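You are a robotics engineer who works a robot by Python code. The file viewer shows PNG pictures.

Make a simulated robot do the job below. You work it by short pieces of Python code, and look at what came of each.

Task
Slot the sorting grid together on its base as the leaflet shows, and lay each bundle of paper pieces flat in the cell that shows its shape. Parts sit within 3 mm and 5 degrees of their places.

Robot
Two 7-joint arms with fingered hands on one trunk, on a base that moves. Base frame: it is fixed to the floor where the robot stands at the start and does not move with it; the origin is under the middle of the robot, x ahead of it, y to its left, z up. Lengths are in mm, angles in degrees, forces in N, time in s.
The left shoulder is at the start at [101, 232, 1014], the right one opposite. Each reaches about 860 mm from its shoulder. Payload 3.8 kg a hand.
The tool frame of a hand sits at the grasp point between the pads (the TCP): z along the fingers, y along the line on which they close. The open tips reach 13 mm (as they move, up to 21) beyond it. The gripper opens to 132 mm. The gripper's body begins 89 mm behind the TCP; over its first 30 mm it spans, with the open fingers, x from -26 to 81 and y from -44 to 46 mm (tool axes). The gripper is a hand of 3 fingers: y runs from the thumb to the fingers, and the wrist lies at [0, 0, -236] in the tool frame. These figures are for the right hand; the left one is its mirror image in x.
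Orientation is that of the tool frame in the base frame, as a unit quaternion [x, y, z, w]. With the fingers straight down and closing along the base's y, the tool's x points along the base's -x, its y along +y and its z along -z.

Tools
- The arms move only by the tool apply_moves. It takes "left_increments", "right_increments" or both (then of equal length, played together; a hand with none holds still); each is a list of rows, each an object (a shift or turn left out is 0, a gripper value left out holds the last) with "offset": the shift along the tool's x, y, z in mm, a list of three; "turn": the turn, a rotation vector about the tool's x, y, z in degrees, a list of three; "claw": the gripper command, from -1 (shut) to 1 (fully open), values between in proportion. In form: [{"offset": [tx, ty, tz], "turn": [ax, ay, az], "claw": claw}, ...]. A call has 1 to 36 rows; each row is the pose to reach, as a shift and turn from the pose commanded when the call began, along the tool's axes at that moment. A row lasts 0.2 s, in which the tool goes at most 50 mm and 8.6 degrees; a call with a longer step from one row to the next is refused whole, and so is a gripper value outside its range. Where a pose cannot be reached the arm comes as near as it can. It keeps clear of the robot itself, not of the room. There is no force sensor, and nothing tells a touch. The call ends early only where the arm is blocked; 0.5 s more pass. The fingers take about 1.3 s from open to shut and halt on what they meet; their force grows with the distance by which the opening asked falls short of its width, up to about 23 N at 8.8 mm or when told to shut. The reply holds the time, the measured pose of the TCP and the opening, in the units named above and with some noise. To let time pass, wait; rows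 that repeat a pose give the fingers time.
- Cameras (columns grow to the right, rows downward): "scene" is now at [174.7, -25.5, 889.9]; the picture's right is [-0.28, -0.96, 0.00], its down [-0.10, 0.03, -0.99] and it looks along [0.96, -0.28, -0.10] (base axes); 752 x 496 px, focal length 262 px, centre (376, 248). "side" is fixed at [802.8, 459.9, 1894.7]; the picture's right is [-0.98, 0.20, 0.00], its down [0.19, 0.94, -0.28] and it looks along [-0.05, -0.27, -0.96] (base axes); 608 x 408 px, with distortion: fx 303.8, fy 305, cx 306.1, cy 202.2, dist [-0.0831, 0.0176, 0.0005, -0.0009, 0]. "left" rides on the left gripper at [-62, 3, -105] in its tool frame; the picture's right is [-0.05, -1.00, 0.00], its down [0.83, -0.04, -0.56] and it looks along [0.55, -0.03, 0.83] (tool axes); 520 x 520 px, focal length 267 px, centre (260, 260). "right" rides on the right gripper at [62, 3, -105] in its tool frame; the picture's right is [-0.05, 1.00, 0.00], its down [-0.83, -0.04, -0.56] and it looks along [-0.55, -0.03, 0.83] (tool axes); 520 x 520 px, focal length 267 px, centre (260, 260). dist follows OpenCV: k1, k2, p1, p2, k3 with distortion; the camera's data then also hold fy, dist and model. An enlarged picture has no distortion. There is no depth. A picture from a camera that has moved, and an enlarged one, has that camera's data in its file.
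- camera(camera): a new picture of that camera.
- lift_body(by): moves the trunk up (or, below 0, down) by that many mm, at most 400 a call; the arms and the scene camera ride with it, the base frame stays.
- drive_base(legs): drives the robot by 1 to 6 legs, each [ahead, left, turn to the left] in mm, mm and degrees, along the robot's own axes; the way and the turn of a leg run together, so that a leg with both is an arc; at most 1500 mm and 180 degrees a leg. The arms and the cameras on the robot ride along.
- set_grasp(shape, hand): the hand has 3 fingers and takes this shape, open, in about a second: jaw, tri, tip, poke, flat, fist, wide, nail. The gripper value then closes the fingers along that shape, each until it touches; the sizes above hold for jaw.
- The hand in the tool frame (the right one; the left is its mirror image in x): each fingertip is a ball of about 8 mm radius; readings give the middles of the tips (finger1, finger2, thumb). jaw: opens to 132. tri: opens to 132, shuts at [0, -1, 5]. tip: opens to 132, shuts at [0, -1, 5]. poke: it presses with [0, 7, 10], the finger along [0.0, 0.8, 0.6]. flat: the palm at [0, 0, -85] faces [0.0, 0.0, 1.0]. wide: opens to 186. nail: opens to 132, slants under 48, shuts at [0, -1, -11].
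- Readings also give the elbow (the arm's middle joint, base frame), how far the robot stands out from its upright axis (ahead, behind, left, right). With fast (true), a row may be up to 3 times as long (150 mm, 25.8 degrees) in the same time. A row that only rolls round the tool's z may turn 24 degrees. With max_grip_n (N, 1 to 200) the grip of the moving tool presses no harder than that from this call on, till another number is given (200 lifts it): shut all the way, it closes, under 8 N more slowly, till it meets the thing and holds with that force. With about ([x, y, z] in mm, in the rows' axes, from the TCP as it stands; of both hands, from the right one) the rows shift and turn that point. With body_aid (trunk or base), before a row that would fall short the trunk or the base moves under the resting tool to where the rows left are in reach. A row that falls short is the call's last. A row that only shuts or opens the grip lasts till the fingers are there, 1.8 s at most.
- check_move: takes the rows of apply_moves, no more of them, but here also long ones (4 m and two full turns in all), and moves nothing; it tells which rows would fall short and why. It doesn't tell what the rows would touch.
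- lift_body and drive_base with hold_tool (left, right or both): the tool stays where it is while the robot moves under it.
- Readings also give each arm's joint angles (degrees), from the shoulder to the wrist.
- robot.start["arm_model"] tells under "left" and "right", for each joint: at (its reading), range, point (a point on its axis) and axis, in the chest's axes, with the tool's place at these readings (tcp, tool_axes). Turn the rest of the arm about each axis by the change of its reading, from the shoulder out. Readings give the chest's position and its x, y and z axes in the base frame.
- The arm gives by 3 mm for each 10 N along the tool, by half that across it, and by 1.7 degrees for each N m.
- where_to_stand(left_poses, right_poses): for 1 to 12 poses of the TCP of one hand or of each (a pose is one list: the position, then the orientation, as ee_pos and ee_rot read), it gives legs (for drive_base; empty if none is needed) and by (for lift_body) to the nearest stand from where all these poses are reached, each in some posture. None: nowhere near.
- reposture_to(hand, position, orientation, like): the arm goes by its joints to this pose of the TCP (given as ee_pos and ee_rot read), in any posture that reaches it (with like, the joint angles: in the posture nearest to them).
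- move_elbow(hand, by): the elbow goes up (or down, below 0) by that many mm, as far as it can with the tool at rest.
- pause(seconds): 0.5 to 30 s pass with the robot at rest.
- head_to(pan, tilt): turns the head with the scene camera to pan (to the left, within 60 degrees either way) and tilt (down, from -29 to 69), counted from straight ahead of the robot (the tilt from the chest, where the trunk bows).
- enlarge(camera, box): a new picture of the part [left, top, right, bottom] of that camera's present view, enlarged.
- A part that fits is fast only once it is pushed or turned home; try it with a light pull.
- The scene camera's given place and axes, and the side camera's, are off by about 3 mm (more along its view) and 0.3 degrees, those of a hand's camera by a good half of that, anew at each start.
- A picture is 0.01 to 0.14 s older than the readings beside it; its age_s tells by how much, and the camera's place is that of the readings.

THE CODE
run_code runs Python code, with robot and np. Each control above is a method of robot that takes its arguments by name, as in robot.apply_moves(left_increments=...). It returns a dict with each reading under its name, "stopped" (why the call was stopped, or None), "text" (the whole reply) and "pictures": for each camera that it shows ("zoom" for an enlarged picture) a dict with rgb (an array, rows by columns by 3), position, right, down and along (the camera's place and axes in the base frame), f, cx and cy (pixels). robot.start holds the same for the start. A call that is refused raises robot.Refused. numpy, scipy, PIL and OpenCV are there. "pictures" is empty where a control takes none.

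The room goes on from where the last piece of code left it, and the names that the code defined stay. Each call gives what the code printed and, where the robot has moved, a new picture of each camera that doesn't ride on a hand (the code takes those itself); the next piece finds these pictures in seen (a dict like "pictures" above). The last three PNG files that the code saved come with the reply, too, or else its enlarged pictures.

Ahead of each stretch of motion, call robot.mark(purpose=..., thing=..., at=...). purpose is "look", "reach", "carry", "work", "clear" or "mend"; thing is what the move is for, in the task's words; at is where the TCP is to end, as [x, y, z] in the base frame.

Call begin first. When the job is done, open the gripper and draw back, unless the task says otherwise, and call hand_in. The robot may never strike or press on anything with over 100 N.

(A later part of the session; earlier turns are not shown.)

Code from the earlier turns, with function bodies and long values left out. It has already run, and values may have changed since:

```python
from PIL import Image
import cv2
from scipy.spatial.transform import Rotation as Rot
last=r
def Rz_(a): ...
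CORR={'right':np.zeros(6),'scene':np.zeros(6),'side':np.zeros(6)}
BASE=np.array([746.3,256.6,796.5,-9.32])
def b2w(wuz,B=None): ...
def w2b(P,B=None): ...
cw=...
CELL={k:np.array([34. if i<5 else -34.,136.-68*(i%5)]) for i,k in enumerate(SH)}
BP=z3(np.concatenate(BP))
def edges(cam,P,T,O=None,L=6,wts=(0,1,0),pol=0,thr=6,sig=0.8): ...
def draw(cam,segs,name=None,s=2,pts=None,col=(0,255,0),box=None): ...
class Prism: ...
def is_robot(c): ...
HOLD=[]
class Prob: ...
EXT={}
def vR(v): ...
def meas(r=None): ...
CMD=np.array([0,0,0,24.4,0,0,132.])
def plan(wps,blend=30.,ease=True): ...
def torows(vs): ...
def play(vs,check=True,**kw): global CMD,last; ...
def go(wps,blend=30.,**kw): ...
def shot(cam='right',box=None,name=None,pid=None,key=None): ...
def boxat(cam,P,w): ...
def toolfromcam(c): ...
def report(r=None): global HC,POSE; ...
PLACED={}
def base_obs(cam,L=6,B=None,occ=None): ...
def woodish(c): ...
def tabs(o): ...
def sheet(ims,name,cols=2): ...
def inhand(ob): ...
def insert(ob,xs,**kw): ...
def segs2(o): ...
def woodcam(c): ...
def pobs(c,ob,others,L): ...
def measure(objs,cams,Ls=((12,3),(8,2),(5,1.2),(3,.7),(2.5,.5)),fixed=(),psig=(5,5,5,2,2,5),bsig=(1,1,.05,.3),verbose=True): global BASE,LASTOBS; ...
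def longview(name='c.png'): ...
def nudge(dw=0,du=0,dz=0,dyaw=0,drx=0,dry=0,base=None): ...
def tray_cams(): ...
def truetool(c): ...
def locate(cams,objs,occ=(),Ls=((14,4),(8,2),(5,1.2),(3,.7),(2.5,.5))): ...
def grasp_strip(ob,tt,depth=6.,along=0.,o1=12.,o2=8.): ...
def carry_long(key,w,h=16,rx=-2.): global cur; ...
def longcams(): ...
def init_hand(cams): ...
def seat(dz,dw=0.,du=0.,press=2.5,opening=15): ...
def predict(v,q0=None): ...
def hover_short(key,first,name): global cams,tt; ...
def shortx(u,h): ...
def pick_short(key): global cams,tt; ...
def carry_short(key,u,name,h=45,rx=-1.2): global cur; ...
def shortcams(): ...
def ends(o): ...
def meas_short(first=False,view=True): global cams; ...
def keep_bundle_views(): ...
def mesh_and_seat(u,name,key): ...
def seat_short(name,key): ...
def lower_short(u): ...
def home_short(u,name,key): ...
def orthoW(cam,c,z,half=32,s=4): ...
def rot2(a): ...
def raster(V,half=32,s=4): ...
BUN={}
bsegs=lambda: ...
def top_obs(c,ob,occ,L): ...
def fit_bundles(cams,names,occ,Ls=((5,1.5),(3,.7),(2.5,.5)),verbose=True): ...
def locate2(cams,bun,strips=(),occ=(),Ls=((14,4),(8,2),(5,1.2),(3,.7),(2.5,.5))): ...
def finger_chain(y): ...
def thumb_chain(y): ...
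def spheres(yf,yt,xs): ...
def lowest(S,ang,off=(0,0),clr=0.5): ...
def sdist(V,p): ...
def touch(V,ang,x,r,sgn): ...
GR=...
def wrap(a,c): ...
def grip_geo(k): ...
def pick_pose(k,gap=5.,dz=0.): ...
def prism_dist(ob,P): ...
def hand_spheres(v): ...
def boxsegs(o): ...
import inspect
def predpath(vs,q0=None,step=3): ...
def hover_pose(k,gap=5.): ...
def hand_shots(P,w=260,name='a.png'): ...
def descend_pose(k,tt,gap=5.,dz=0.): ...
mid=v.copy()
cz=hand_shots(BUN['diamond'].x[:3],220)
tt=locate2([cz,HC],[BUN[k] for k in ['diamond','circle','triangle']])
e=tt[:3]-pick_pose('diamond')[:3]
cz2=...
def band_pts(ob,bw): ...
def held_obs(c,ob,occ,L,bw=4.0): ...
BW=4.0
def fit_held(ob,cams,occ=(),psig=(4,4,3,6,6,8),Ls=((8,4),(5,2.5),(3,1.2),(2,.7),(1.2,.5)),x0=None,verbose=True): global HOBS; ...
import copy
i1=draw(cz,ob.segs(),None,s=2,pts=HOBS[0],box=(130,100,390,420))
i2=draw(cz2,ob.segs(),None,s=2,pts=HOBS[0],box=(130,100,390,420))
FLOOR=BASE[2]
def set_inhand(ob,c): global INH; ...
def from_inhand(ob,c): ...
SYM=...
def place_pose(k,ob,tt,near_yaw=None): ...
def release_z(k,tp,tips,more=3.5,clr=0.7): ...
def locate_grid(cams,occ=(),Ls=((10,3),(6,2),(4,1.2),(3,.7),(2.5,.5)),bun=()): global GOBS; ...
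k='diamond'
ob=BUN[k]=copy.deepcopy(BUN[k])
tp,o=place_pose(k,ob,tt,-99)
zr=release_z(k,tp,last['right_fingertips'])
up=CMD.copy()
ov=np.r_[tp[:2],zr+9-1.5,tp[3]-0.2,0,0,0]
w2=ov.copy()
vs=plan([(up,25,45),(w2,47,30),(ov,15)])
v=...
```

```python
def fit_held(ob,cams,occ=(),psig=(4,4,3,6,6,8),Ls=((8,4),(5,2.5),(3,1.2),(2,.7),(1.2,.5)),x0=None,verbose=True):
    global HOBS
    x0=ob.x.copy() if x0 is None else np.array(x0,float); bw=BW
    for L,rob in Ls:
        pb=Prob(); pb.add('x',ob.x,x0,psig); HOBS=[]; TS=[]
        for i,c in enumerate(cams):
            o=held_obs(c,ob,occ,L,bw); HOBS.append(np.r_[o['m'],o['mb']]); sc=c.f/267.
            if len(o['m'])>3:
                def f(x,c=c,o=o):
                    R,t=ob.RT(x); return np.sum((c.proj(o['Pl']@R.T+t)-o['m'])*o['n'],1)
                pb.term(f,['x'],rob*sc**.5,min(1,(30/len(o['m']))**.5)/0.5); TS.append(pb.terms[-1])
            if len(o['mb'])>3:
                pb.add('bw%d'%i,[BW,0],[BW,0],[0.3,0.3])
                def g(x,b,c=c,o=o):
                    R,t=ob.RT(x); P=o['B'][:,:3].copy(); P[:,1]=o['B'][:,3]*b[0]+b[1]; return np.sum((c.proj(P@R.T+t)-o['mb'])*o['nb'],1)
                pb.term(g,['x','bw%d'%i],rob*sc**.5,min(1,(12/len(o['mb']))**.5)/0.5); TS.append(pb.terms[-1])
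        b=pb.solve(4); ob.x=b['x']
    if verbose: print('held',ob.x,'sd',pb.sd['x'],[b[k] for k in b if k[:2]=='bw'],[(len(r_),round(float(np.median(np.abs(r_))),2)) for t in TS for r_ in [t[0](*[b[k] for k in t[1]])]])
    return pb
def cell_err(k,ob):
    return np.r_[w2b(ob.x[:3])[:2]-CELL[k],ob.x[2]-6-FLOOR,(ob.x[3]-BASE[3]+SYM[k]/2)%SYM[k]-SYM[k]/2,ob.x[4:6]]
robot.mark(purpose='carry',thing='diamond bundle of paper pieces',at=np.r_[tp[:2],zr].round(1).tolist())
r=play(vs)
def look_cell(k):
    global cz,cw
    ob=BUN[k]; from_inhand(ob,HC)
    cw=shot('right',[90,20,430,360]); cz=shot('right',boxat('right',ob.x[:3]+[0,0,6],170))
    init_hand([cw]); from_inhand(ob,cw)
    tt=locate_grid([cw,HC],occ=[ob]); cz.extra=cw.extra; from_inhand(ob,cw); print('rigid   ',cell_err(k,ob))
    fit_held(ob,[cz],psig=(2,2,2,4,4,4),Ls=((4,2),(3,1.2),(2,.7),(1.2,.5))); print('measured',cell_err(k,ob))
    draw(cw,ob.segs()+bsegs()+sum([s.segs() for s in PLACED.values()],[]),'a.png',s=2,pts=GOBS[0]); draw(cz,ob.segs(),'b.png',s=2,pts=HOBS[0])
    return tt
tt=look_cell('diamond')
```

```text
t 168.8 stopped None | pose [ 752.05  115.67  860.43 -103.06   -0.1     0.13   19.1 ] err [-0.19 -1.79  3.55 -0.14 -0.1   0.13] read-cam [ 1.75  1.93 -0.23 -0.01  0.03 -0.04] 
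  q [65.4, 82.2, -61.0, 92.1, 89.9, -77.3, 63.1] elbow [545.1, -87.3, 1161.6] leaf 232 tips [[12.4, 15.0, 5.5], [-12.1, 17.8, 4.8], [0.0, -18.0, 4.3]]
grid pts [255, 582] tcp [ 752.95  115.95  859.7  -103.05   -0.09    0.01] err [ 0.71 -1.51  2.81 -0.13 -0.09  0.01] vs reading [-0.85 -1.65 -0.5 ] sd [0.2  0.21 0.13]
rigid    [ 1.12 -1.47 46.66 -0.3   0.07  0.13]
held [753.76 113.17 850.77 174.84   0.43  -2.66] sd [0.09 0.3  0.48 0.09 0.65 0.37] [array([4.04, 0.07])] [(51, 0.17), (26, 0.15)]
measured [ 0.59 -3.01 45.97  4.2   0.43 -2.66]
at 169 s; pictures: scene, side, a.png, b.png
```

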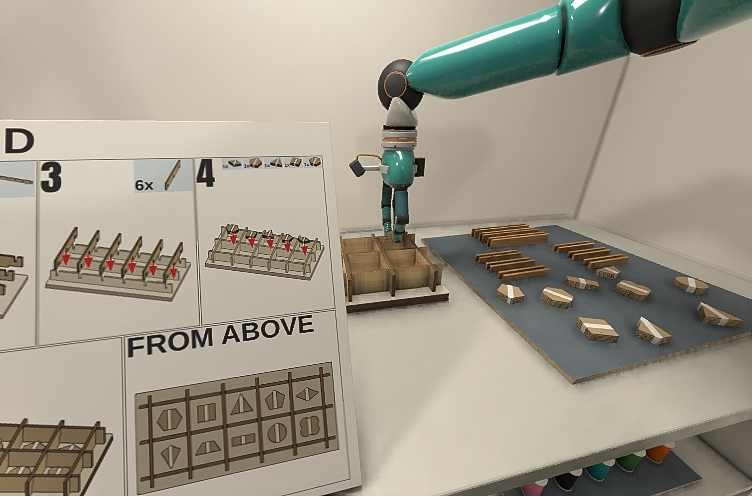

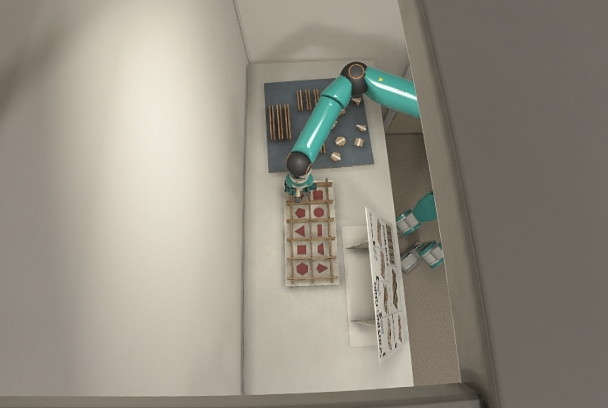

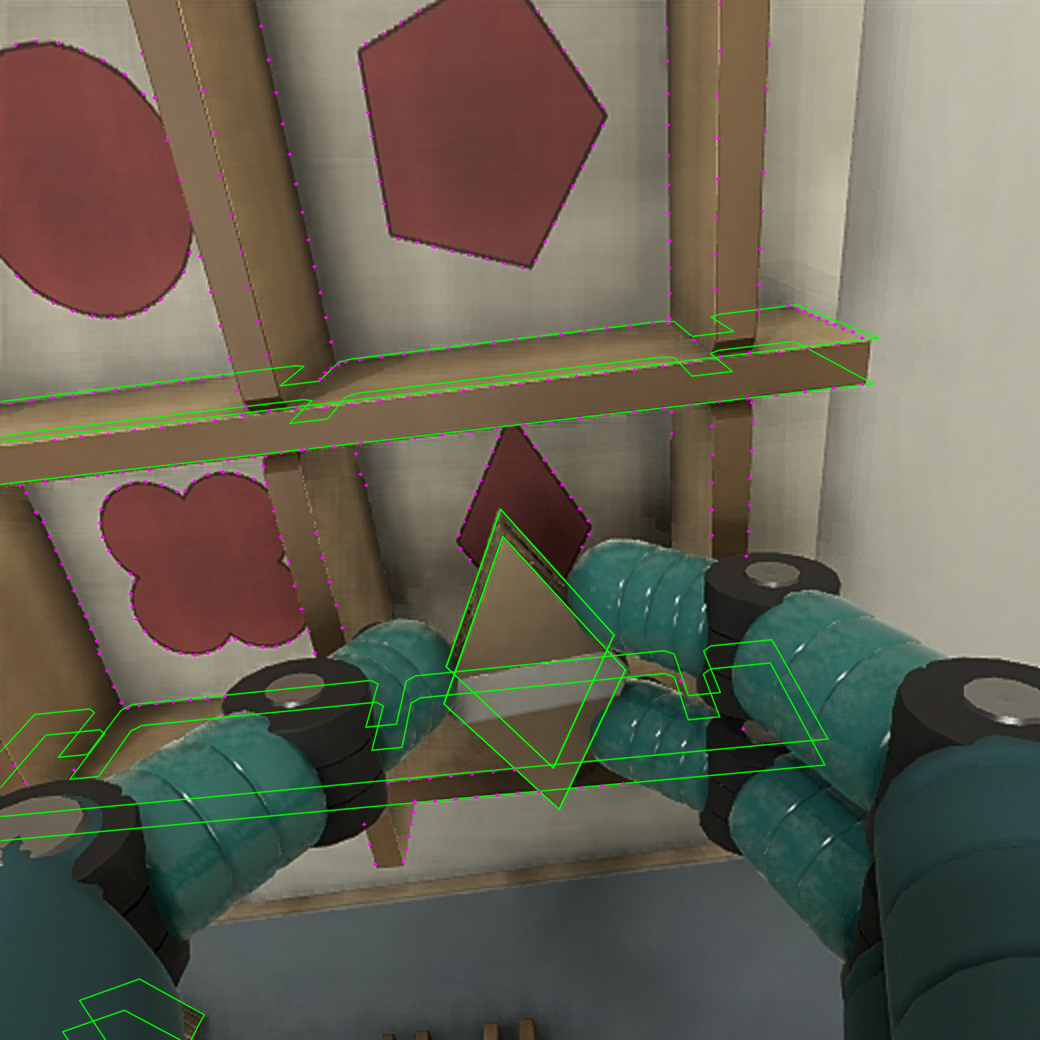

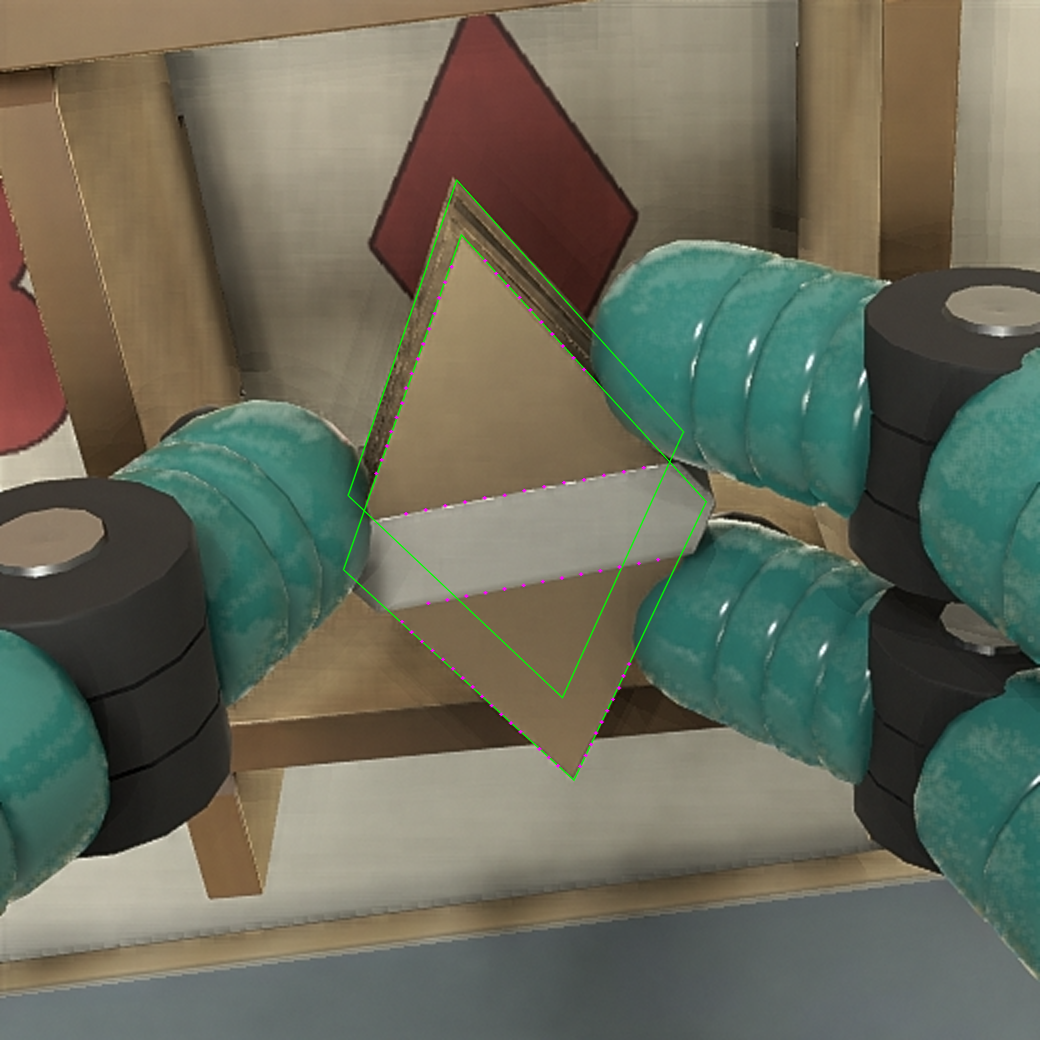

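```python
def refit(k,w=170):
    global cz
    ob=BUN[k]; E=cz.extra.copy(); pid=cz.pid; p0=cz.pose()
    cz=shot('right',boxat('right',ob.x[:3]+[0,0,6],w)); return cz
def final_pose(k,tt,lead=0.,dz=0.):
    ob=BUN[k]; o2=copy.deepcopy(ob); o2.x[3]+=lead
    tp,o=place_pose(k,o2,tt,tt[3]); tp[2]=release_z(k,tp,last['right_fingertips'])+dz
    v=CMD.copy(); v[:4]+=tp[:4]-tt[:4]; print('to',v,'bottom over floor',round(tp[2]-o[2]-6-FLOOR,1)); return v
def look_cell(k,flat=True,pics=True):
    global cz,cw
    ob=BUN[k]; from_inhand(ob,HC)
    cz=shot('right',boxat('right',ob.x[:3]+[0,0,6],170)); cw=shot('right',[90,20,430,360])
    init_hand([cw]); from_inhand(ob,cw)
    tt=locate_grid([cw,HC],occ=[ob]); cz.extra=cw.extra; from_inhand(ob,cw); print('rigid   ',cell_err(k,ob))
    o2=copy.deepcopy(ob); fit_held(o2,[cz],psig=(2,2,2,4,4,4),Ls=((4,2),(3,1.2),(2,.7),(1.2,.5)),verbose=False); print('free    ',cell_err(k,o2))
    x0=ob.x.copy(); x0[4:]=0; ob.x=o2.x.copy()
    if flat: fit_held(ob,[cz],psig=(2,2,.2,4,.1,.1),Ls=((2,.7),(1.2,.5)),x0=x0)
    print('measured',cell_err(k,ob)); set_inhand(ob,cz)
    if pics: draw(cw,ob.segs(),'a.png',s=2,pts=GOBS[0]); draw(cz,ob.segs(),'b.png',s=2,pts=HOBS[0])
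    return tt
set_inhand(BUN['diamond'],cz)
tt=look_cell('diamond',pics=False)
v=final_pose('diamond',tt,lead=1.0,dz=0.3)
r=go([(v,5)])
tt=look_cell('diamond')
print(release_z('diamond',tt,last['right_fingertips']))
```

```text
grid pts [255, 585] tcp [ 752.95  115.95  859.7  -103.05   -0.09    0.01] err [ 0.71 -1.51  2.82 -0.13 -0.09  0.01] vs reading [-0.85 -1.65 -0.5 ] sd [0.2  0.21 0.13]
rigid    [ 0.59 -3.01 45.98  4.2   0.43 -2.66]
free     [ 0.58 -3.18 45.74  4.27  0.78 -2.63]
held [754.05 113.27 851.06 174.66   0.05  -0.08] sd [0.03 0.07 0.12 0.07 0.09 0.1 ] [array([ 4.04, -0.03])] [(49, 0.18), (26, 0.89)]
measured [ 0.85 -2.87 46.27  4.02  0.05 -0.08]
to [ 752.1   120.52  845.04 -107.94    0.      0.      0.  ] bottom over floor 34.4
t 169.8 stopped None | pose [ 750.35  119.84  847.46 -108.     -0.14    0.18   19.1 ] err [-1.74 -0.68  2.42 -0.06 -0.14  0.18] read-cam [ 1.95  0.56 -0.86  0.02  0.07 -0.09] 
  q [64.6, 80.9, -61.4, 91.7, 88.8, -76.2, 68.6] elbow [544.5, -85.5, 1151.1] leaf 226 tips [[12.4, 15.0, 5.5], [-12.1, 17.8, 4.8], [0.0, -18.0, 4.3]]
grid pts [193, 583] tcp [ 752.05  119.81  846.66 -107.96   -0.11    0.04] err [-0.05 -0.71  1.62 -0.02 -0.11  0.04] vs reading [-0.25 -0.59  0.06] sd [0.18 0.19 0.11]
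rigid    [-0.87  0.68 33.23 -0.89  0.02 -0.06]
free     [-1.1   1.21 33.93 -0.88 -1.32 -2.97]
held [752.9  117.05 837.94 169.67  -0.03  -0.07] sd [0.03 0.07 0.13 0.07 0.1  0.1 ] [array([4.05, 0.  ])] [(51, 0.2), (26, 0.96)]
measured [-0.9   0.68 33.14 -0.97 -0.03 -0.07]
848.8691365242045
at 170 s; pictures: scene, side, a.png, b.png
```

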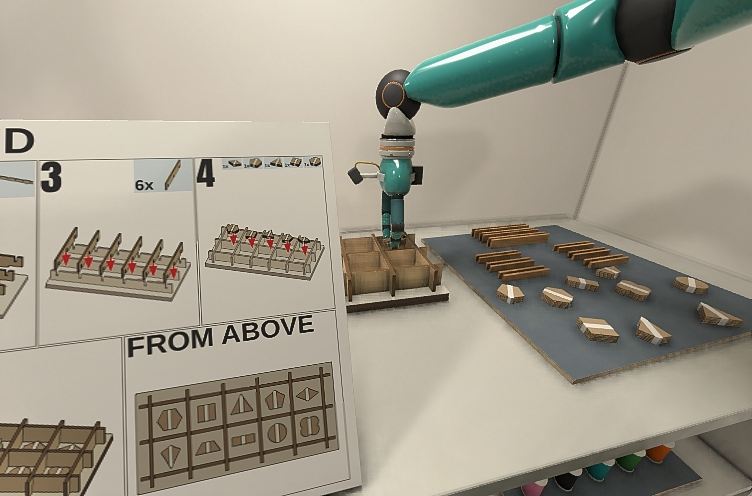

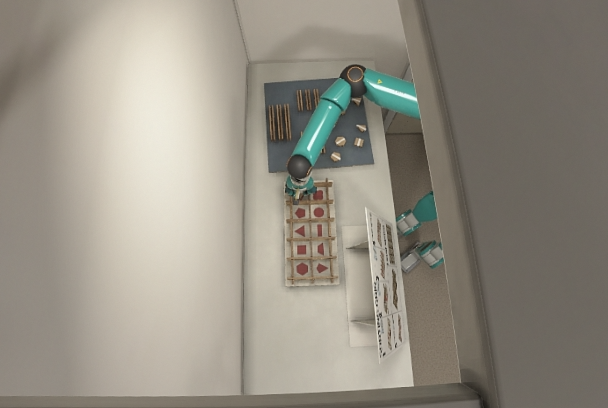

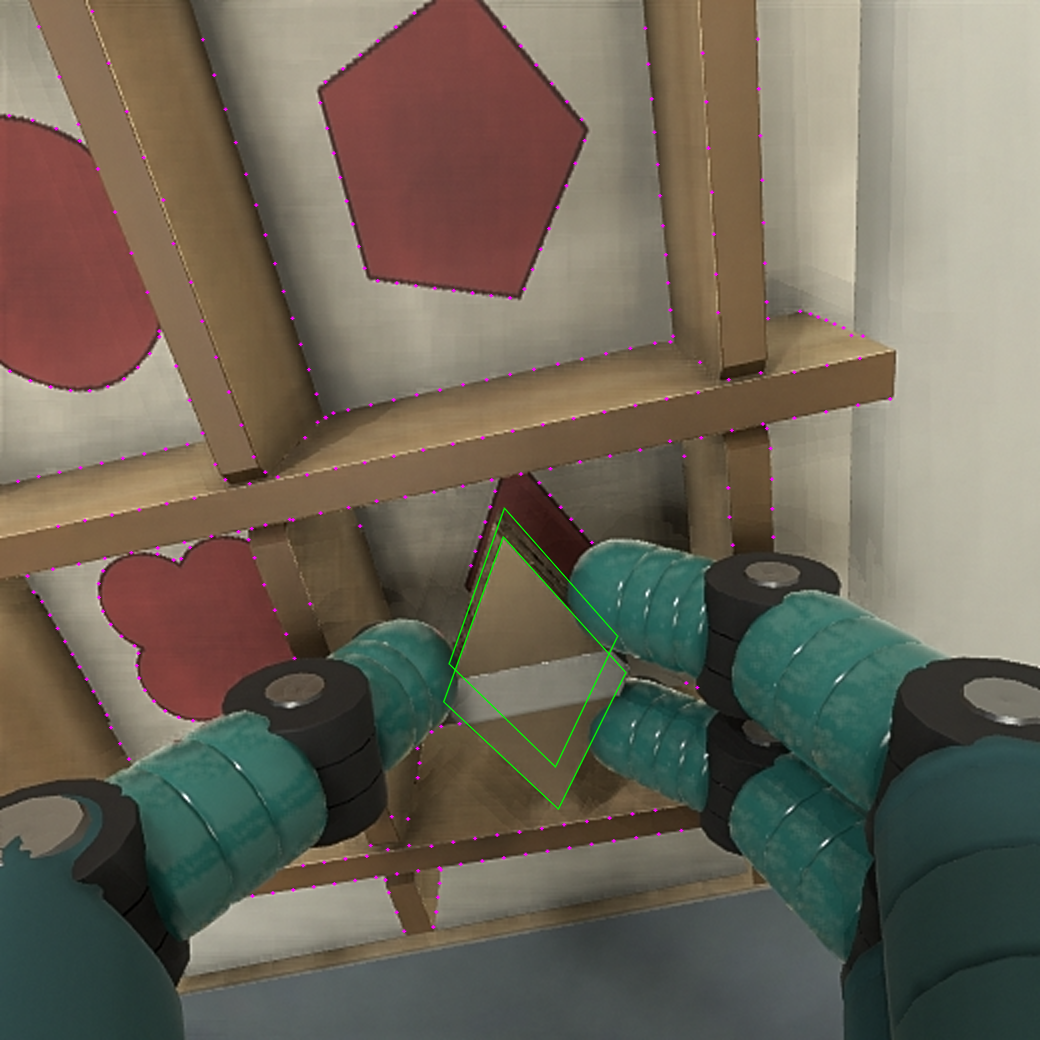

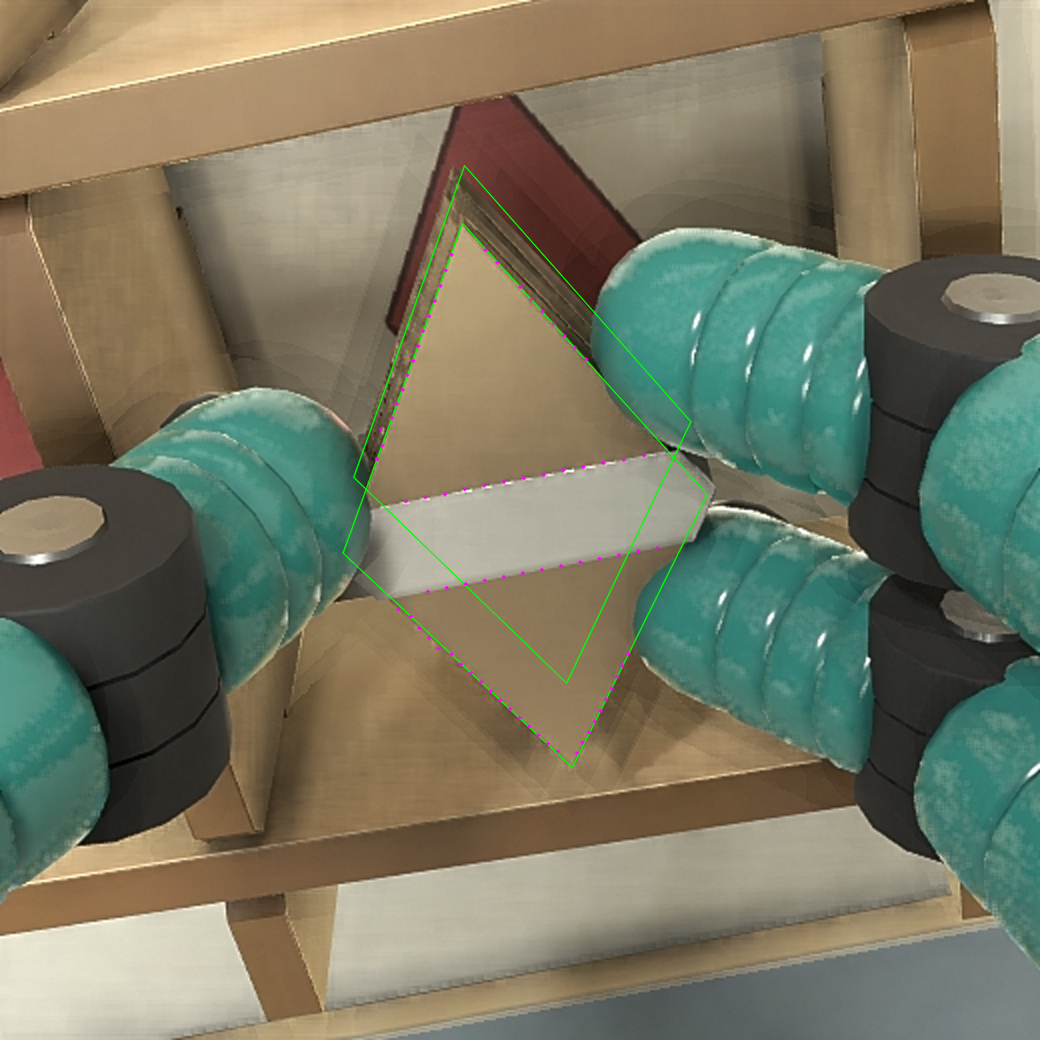

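```python
def finger_clear(tt,f,th):
    S=spheres(f,th,[12,-12]); P=S[:,:3]@vR(np.r_[tt[:6],0]).T+tt[:3]
    d=np.min([prism_dist(s,P) for s in PLACED.values()],0)-S[:,3]; n=len(S)//3
    return [round(float(d[i*n:(i+1)*n].min()),1) for i in range(3)]
for o in (19,22,24,26,28,30): print(o,finger_clear(tt,o/2+8,o/2+9))
```

```text
19 [3.6, 6.1, 2.4]
22 [2.7, 5.2, 1.0]
24 [2.1, 4.6, 0.1]
26 [1.4, 3.9, -0.8]
28 [0.8, 3.3, -1.6]
30 [0.2, 2.7, -2.5]
at 170 s; pictures: none, as the robot has not moved
```

```python
v=nudge(0.9,-0.6,1.2,0.9); vo=v.copy(); vo[6]=27.5
r=play([v,vo])
def look_landed(k,pics=True,x0=None):
    global cz,cw
    ob=BUN[k]; c=b2w(np.r_[CELL[k],6.]); 
    ob.x=np.r_[c,BASE[3]+round((ob.x[3]-BASE[3])/180)*180,0,0] if x0 is None else np.array(x0,float)
    cz=shot('right',boxat('right',c+[0,0,6],170)); cw=shot('right',[90,20,430,360])
    tt=locate_grid([cw,HC],occ=[BUN[j] for j in LAID+[k]]); cz.extra=cw.extra
    i1=draw(cz,ob.segs(),None,s=2)
    fit_held(ob,[cz],occ=list(PLACED.values()),psig=(4,4,.2,8,.1,.1),Ls=((6,3),(4,2),(3,1.2),(2,.7),(1.2,.5))); print('LANDED',k,cell_err(k,ob))
    if pics: Image.fromarray(i1).save('a.png'); draw(cz,ob.segs(),'b.png',s=2,pts=HOBS[0])
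    return tt
LAID=[]
tt=look_landed('diamond')
```

```text
t 171.1 stopped None | pose [ 752.14  120.38  848.77 -106.98   -0.02    0.28   26.9 ] err [-0.75  0.6   2.53  0.06 -0.02  0.28] read-cam [ 0.26  0.82 -0.67 -0.02 -0.09  0.07] 
  q [64.7, 81.0, -61.3, 91.6, 88.9, -76.4, 67.4] elbow [544.5, -85.5, 1151.1] leaf 227 tips [[12.1, 20.6, 5.1], [-12.0, 22.7, 6.6], [-0.7, -22.2, 4.4]]
grid pts [189, 619] tcp [ 752.84  119.45  847.88 -106.94   -0.07    0.08] err [-0.05 -0.33  1.64  0.1  -0.07  0.08] vs reading [ 0.44 -1.75 -0.22] sd [0.18 0.19 0.11]
held [750.29 115.   804.77 169.83  -0.    -0.01] sd [0.04 0.1  0.17 0.12 0.1  0.1 ] [array([ 3.96, -0.  ])] [(51, 0.27), (26, 0.43)]
LANDED diamond [-3.13 -1.77 -0.03 -0.81 -0.   -0.01]
at 171 s; pictures: scene, side, a.png, b.png
```

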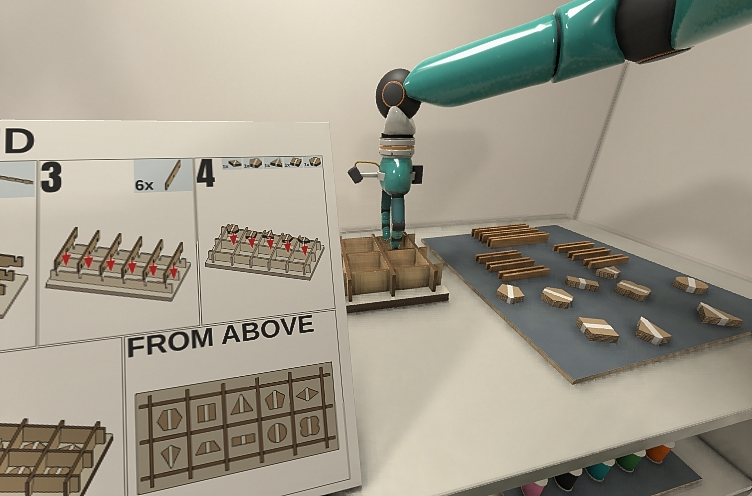

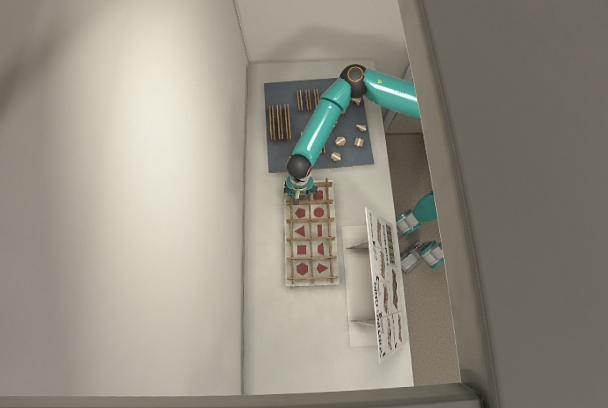

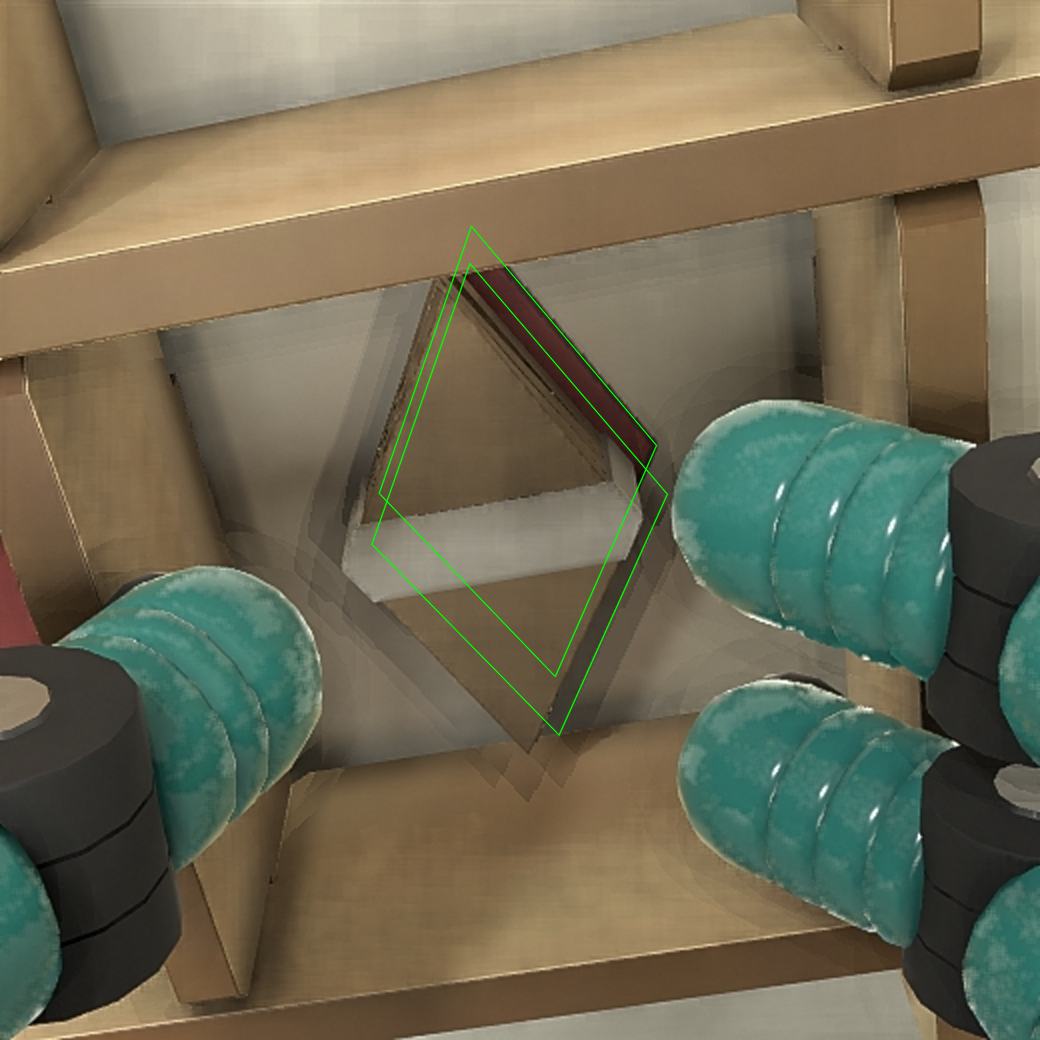

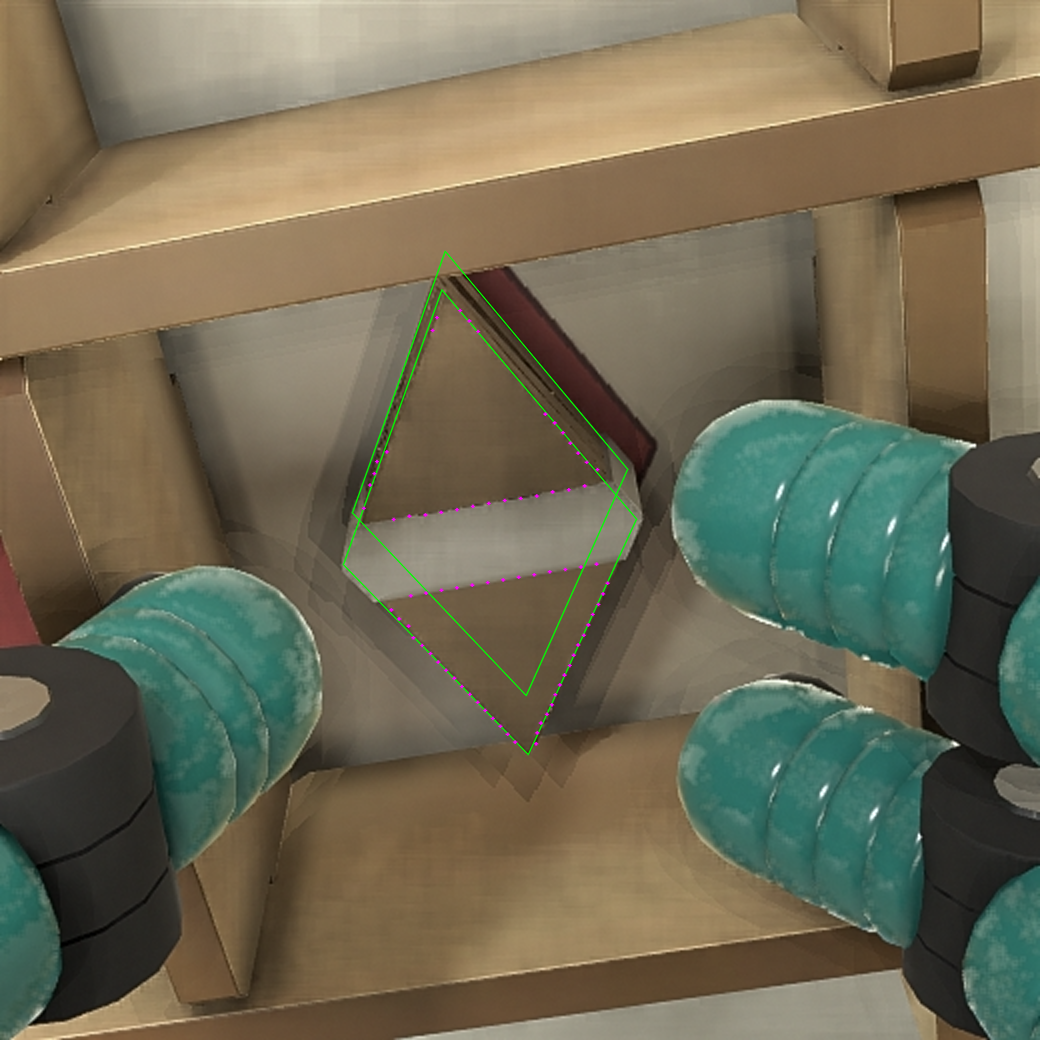

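```python
LAID.append('diamond')
for ang in (0,-72,72,-144,144):
    GR['pentagon']=(ang,False); h,off=grip_geo('pentagon'); e=np.array([np.cos(np.radians(ang)),np.sin(np.radians(ang))])
    z=lowest(spheres(h+2,h+3,[12,-12]),ang,off*e); v=pick_pose('pentagon'); P,rr=hand_spheres(v)
    cl=min((prism_dist(o,P)-rr).min() for o in [BUN[j] for j in BUN if j not in LAID+['pentagon']]+list(HOLD.values() if isinstance(HOLD,dict) else HOLD))
    print(ang,round(h,2),round(off,2),'bottom',round(z-13.9,1),'pick yaw',round(v[3],1),'clear',round(cl,1))
GR['pentagon']=(0,False)
```

```text
0 23.58 -1.41 bottom 39.1 pick yaw 45.4 clear 3.7
-72 23.58 -1.41 bottom 38.5 pick yaw -26.6 clear 7.8
72 23.58 -1.41 bottom 38.5 pick yaw 117.4 clear 8.2
-144 23.58 -1.41 bottom 38.4 pick yaw -98.6 clear -1.5
144 23.58 -1.41 bottom 38.4 pick yaw -170.6 clear 8.2
at 171 s; pictures: none, as the robot has not moved
```

```python
GR['pentagon']=(-72,False)
def rest_on_tray(k): return [BUN[j] for j in BUN if j not in LAID]
def reach(k,gap=5.,via=None,zup=872,run=True):
    global tt,cz
    hv=hover_pose(k,gap); hv[3]=wrap(hv[3],CMD[3]) if abs(wrap(hv[3],CMD[3]))<200 else hv[3]
    up=CMD.copy(); up[2]=zup; w2=hv.copy(); w2[2]=868
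    vs=plan([(up,20,12)]+([(via,47,100)] if via is not None else [])+[(w2,47,40),(hv,22)]); print(len(vs),'rows',hv)
    if not run: predpath(vs); return vs
    robot.mark(purpose='reach',thing=NAME[k]+' bundle of paper pieces',at=pick_pose(k,gap)[:3].round(1).tolist())
    r=play(vs)
    if r is None: return
    return look_tray(k)
def look_tray(k,name='a.png'):
    global tt,cz
    cz=shot('right',boxat('right',BUN[k].x[:3],220))
    near=[o for o in rest_on_tray(k) if np.linalg.norm(o.x[:2]-BUN[k].x[:2])<130]
    tt=locate2([cz,HC],near)
    ob=BUN[k]; x0=ob.x.copy(); fit_held(ob,[cz],psig=(2,2,.05,3,.05,.05),Ls=((3,1.2),(2,.7),(1.2,.5))); print('refit by',(ob.x-x0)[:4])
    draw(cz,sum([o.segs() for o in near],[]),name,s=2,pts=HOBS[0]); return tt
NAME={k:k for k in BUN}; NAME['quatre']='quatrefoil'; NAME['rect']='rectangle'
vs=reach('pentagon',run=False)
for v in vs[:4]: print(v)
```

```text
14 rows [583.78 -14.72 822.   -26.63   0.     0.    41.16]
0 [ 753.  120.  860. -107.] q [ 66.  82. -61.  92.  90. -78.  68.] e 0.0 elb [ 545.  -86. 1160.] [np.float64(327.0), np.float64(229.0), np.float64(224.0)]
3 [713.  88. 871. -88.] q [ 61.  91. -60. 103.  92. -74.  50.] e 0.0 elb [ 514. -121. 1188.] [np.float64(347.0), np.float64(228.0), np.float64(220.0)]
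6 [663.  48. 870. -64.] q [ 55. 103. -62. 114.  94. -66.  27.] e 0.0 elb [ 473. -149. 1226.] [np.float64(358.0), np.float64(239.0), np.float64(232.0)]
9 [613.   8. 869. -40.] q [ 51. 114. -66. 123.  96. -56.   0.] e 0.0 elb [ 431. -162. 1270.] [np.float64(359.0), np.float64(266.0), np.float64(259.0)]
12 [584. -15. 833. -27.] q [ 46. 116. -72. 125.  90. -47. -12.] e 0.0 elb [ 424. -164. 1274.] [np.float64(360.0), np.float64(282.0), np.float64(281.0)]
13 [584. -15. 822. -27.] q [ 46. 114. -72. 125.  89. -46. -11.] e 0.0 elb [ 429. -164. 1267.] [np.float64(360.0), np.float64(281.0), np.float64(281.0)]
[ 752.89  119.78  860.03 -107.04    0.      0.     27.5 ]
[ 744.94  113.45  871.81 -103.26    0.      0.     28.14]
[729.4  101.1  871.44 -95.87   0.     0.    29.4 ]
[712.77  87.87 871.05 -87.96   0.     0.    30.74]
at 171 s; pictures: none, as the robot has not moved
```

```python
tt=reach('pentagon'); print(pick_pose('pentagon'))
```

```text
14 rows [583.78 -14.72 822.   -26.63   0.     0.    41.16]
t 174.4 stopped None | pose [583.3  -16.28 824.86 -26.64   0.29   0.02  40.  ] err [-0.48 -1.56  2.86 -0.01  0.29  0.02] read-cam [-0.3   2.18 -1.36  0.04  0.05 -0.1 ] 
  q [41.6, 114.2, -67.8, 124.7, 89.1, -45.9, -11.3] elbow [427.7, -160.8, 1267.6] leaf 280 tips [[12.7, 28.3, 6.6], [-11.5, 28.9, 6.2], [0.3, -29.8, 3.6]]
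located 118 pts; tcp [583.56 -15.   823.67 -26.56   0.25  -0.  ] err [-0.22 -0.28  1.67  0.07  0.25 -0.  ] vs reading [ 0.56 -0.9   0.17] sd [0.26 0.26 0.13]
held [584.7  -14.28 794.97 135.98  -0.01  -0.  ] sd [0.04 0.03 0.05 0.17 0.05 0.05] [array([ 3.97, -0.  ])] [(71, 0.24), (42, 0.52)]
refit by [-0.01 -0.02 -0.    0.61]
[584.08 -15.54 802.65 -26.02   0.     0.    41.16]
at 174 s; pictures: scene, side, a.png
```

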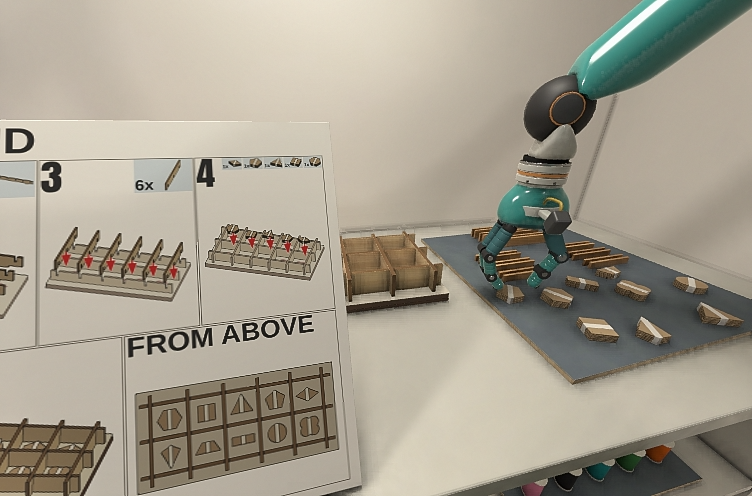

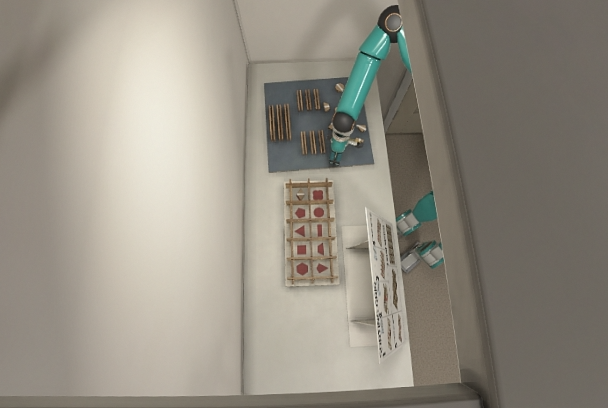

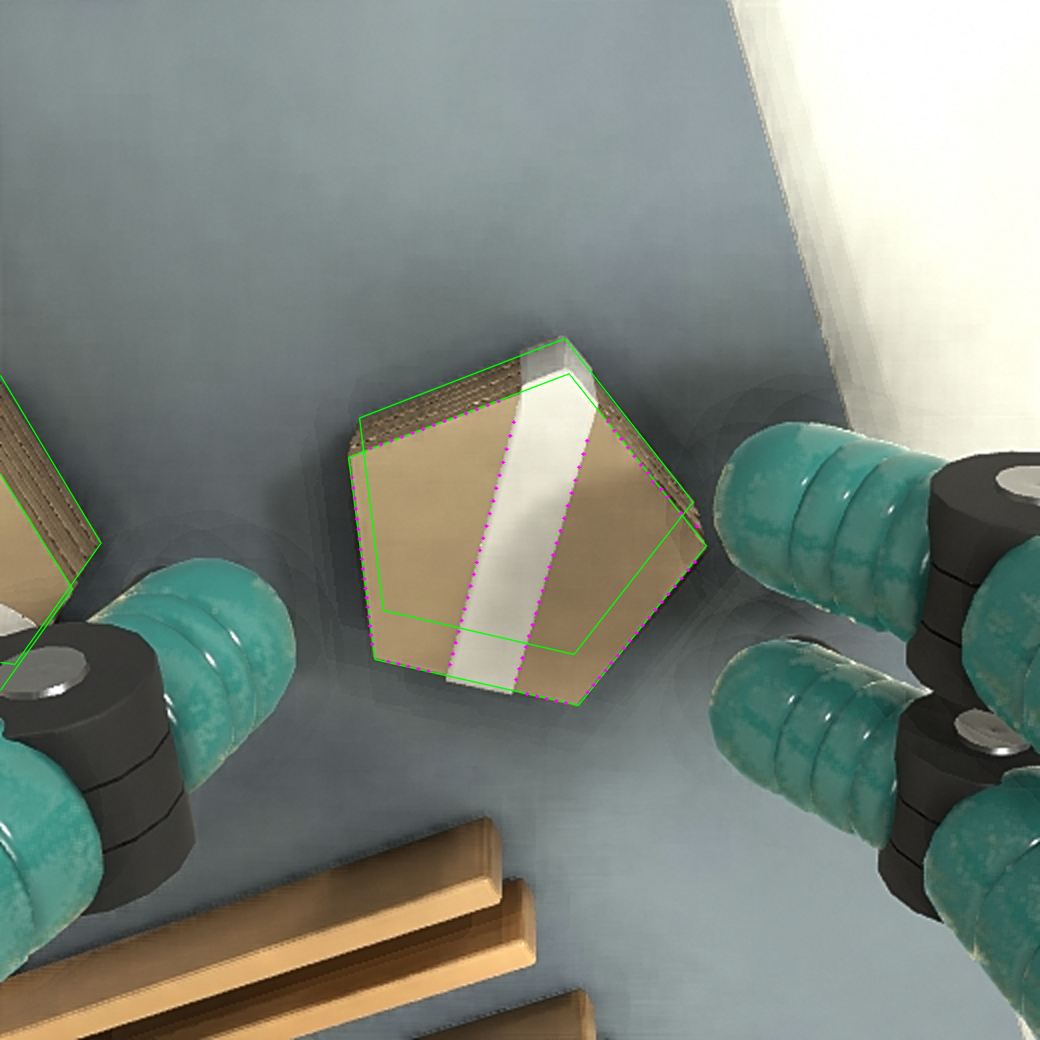

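```python
def grab(k,gap=5.,dz=0.8,force=2.5):
    global tt,cz
    v=descend_pose(k,tt,gap,dz); mid=v.copy(); mid[2]+=10
    vs=plan([(mid,12,4),(v,6)]); vc=v.copy(); vc[6]=0
    r=play(vs+[vc],max_grip_n=force)
    if r is None: return
    return look_grabbed(k)
def look_grabbed(k):
    global tt,cz
    ob=BUN[k]; cz=shot('right',boxat('right',ob.x[:3],220))
    near=[o for o in rest_on_tray(k) if np.linalg.norm(o.x[:2]-ob.x[:2])<130 and o is not ob]
    tt=locate2([cz,HC],near if len(near) else [ob])
    x0=ob.x.copy(); o2=copy.deepcopy(ob); fit_held(o2,[cz],psig=(3,3,2,6,5,5))
    ob.x=o2.x.copy(); fit_held(ob,[cz],psig=(3,3,.3,6,.1,.1),Ls=((2,.7),(1.2,.5)),x0=x0); print('moved by',(ob.x-x0)[:4]); set_inhand(ob,cz)
    draw(cz,ob.segs(),'a.png',s=2,pts=HOBS[0]); return tt
tt=grab('pentagon')
```

```text
t 176.3 stopped None | pose [584.63 -15.07 803.88 -26.11   0.28   0.    27.9 ] err [ 0.33  0.18  2.11 -0.02  0.28  0.  ] read-cam [-0.53  0.67 -0.18 -0.02 -0.08 -0.17] 
  q [40.3, 111.3, -68.5, 123.1, 86.0, -44.8, -10.1] elbow [435.0, -165.1, 1251.6] leaf 280 tips [[12.1, 22.6, 5.2], [-11.8, 21.3, 4.8], [0.5, -24.6, 4.2]]
located 40 pts; tcp [584.39 -15.92 803.3  -26.11   0.31  -0.04] err [ 0.08 -0.66  1.53 -0.02  0.31 -0.04] vs reading [ 0.29 -1.52 -0.4 ] sd [0.3  0.35 0.31]
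held [584.78 -15.49 794.47 135.89  -1.08   0.24] sd [0.15 0.1  0.27 0.16 0.3  0.4 ] [array([ 4.  , -0.03])] [(44, 0.21), (42, 0.51)]
held [584.52 -15.43 794.85 135.72  -0.09   0.02] sd [0.07 0.05 0.13 0.16 0.09 0.1 ] [array([4., 0.])] [(43, 0.32), (42, 0.67)]
moved by [-0.18 -1.15 -0.12 -0.26]
at 176 s; pictures: scene, side, a.png
```

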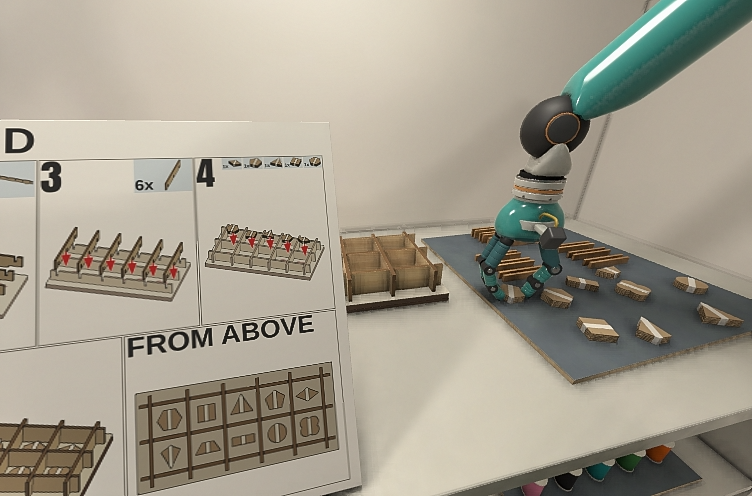

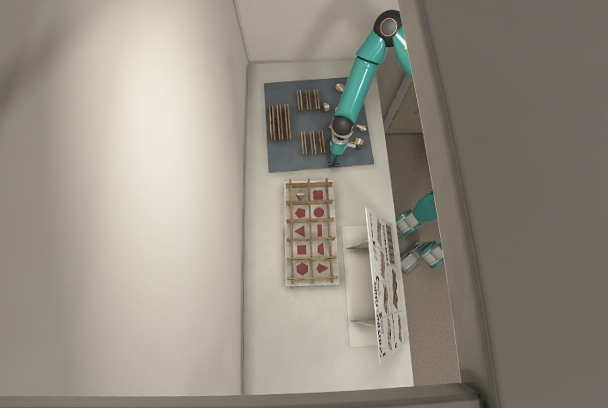

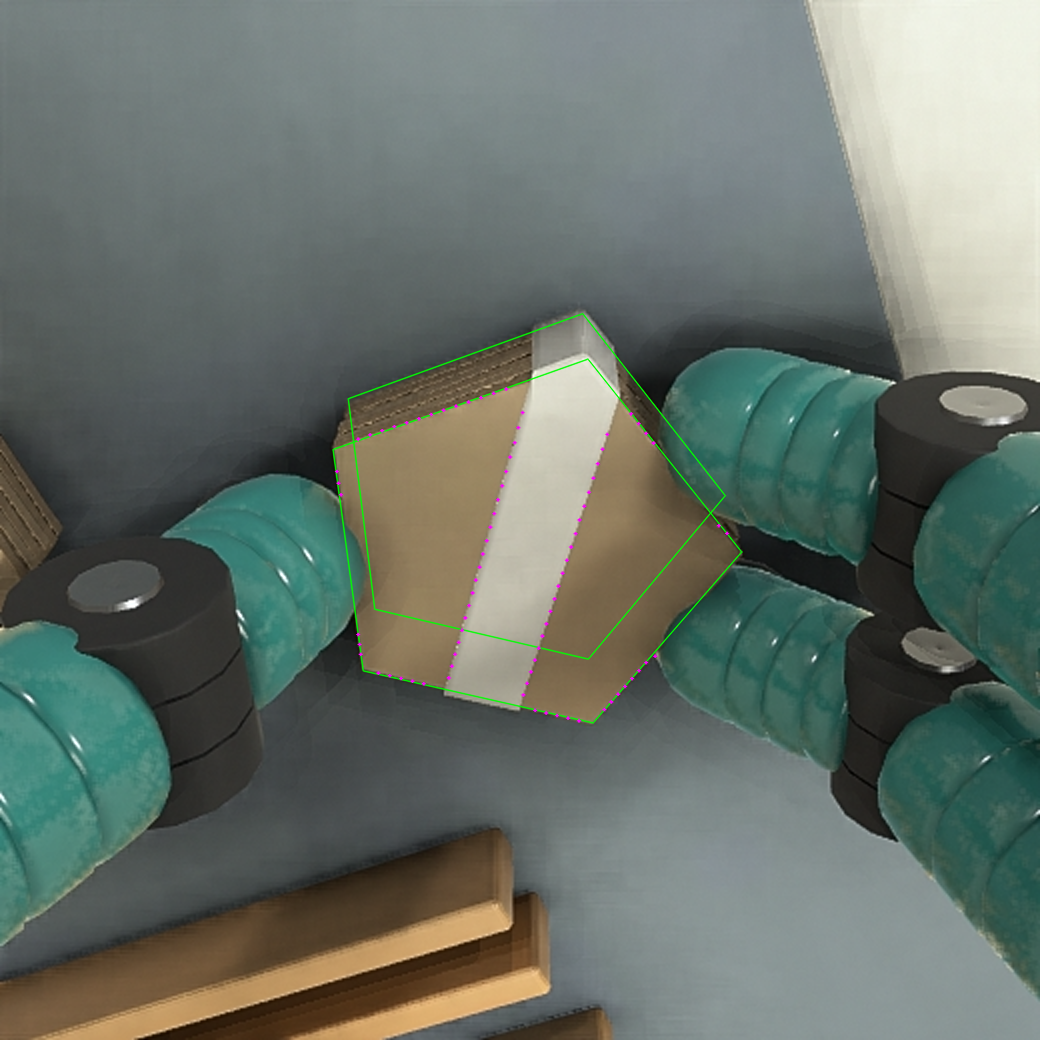

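```python
def carry(k,near_yaw,via=None,run=True,above=8):
    global tt
    ob=BUN[k]; tp,o=place_pose(k,ob,tt,near_yaw); zr=release_z(k,tp,last['right_fingertips']); print(tp,'release tcp z',round(zr,1),'bottom over floor',round(zr-o[2]-6-FLOOR,1))
    up=CMD.copy(); up[2]=872
    ov=np.r_[tp[:2]-[0.3,-0.8],zr+above-2,tp[3],0,0,0]; w2=ov.copy(); w2[2]=875
    vs=plan([(up,25,40)]+([(via,47,100)] if via is not None else [])+[(w2,47,25),(ov,15)]); print(len(vs),'rows')
    # the bundle's bottom against the grid on the way
    low=min([v[2]-14-838.7 for v in vs[:-1] if abs(w2b(v[:3])[0])<85+45 and abs(w2b(v[:3])[1])<190+45 and np.linalg.norm(v[:2]-ov[:2])>3]+[99]); print('least height over the walls',round(low,1))
    if not run: predpath(vs); return vs
    assert low>8
    robot.mark(purpose='carry',thing=NAME[k]+' bundle of paper pieces',at=np.r_[tp[:2],zr].round(1).tolist())
    r=play(vs)
    if r is None: return
    tt=look_cell(k); return tt
vs=carry('pentagon',-171,run=False)
print(robot.check_move(right_increments=torows(vs))['text'])
```

```text
[ 764.56  183.81  803.3  -171.19    0.31   -0.04] release tcp z 851.7 bottom over floor 38.5
22 rows
least height over the walls 20.2
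0 [584. -15. 816. -26.] q [ 41. 113. -68. 124.  88. -45. -12.] e 0.0 elb [ 433. -163. 1263.] [np.float64(361.0), np.float64(281.0), np.float64(281.0)]
3 [598.   0. 872. -37.] q [ 46. 118. -63. 125.  97. -53.  -3.] e 0.0 elb [ 419. -161. 1286.] [np.float64(360.0), np.float64(273.0), np.float64(266.0)]
6 [629.  34. 873. -62.] q [ 49. 109. -59. 121.  95. -61.  25.] e 0.0 elb [ 449. -158. 1251.] [np.float64(360.0), np.float64(245.0), np.float64(236.0)]
9 [659.  68. 873. -86.] q [ 54. 101. -57. 115.  93. -69.  52.] e 0.0 elb [ 479. -146. 1217.] [np.float64(358.0), np.float64(221.0), np.float64(212.0)]
12 [ 689.  101.  874. -111.] q [ 58.  92. -57. 109.  91. -75.  78.] e 0.0 elb [ 509. -125. 1188.] [np.float64(349.0), np.float64(206.0), np.float64(196.0)]
15 [ 719.  135.  874. -135.] q [ 63.  84. -57. 101.  89. -80. 102.] e 0.0 elb [ 537.  -96. 1164.] [np.float64(333.0), np.float64(200.0), np.float64(189.0)]
18 [ 750.  168.  875. -159.] q [ 68.  76. -58.  93.  87. -83. 126.] e 0.0 elb [ 561.  -61. 1147.] [np.float64(311.0), np.float64(202.0), np.float64(193.0)]
21 [ 764.  185.  858. -171.] q [ 69.  71. -59.  87.  85. -83. 136.] e 0.0 elb [ 571.  -41. 1133.] [np.float64(295.0), np.float64(198.0), np.float64(198.0)]
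every row is in reach
right fingertips at the last pose, as now bent (base frame): [[779.0, 165.0, 855.0], [755.0, 161.0, 855.0], [760.0, 209.0, 856.0]]
at 176 s; pictures: scene, side
```

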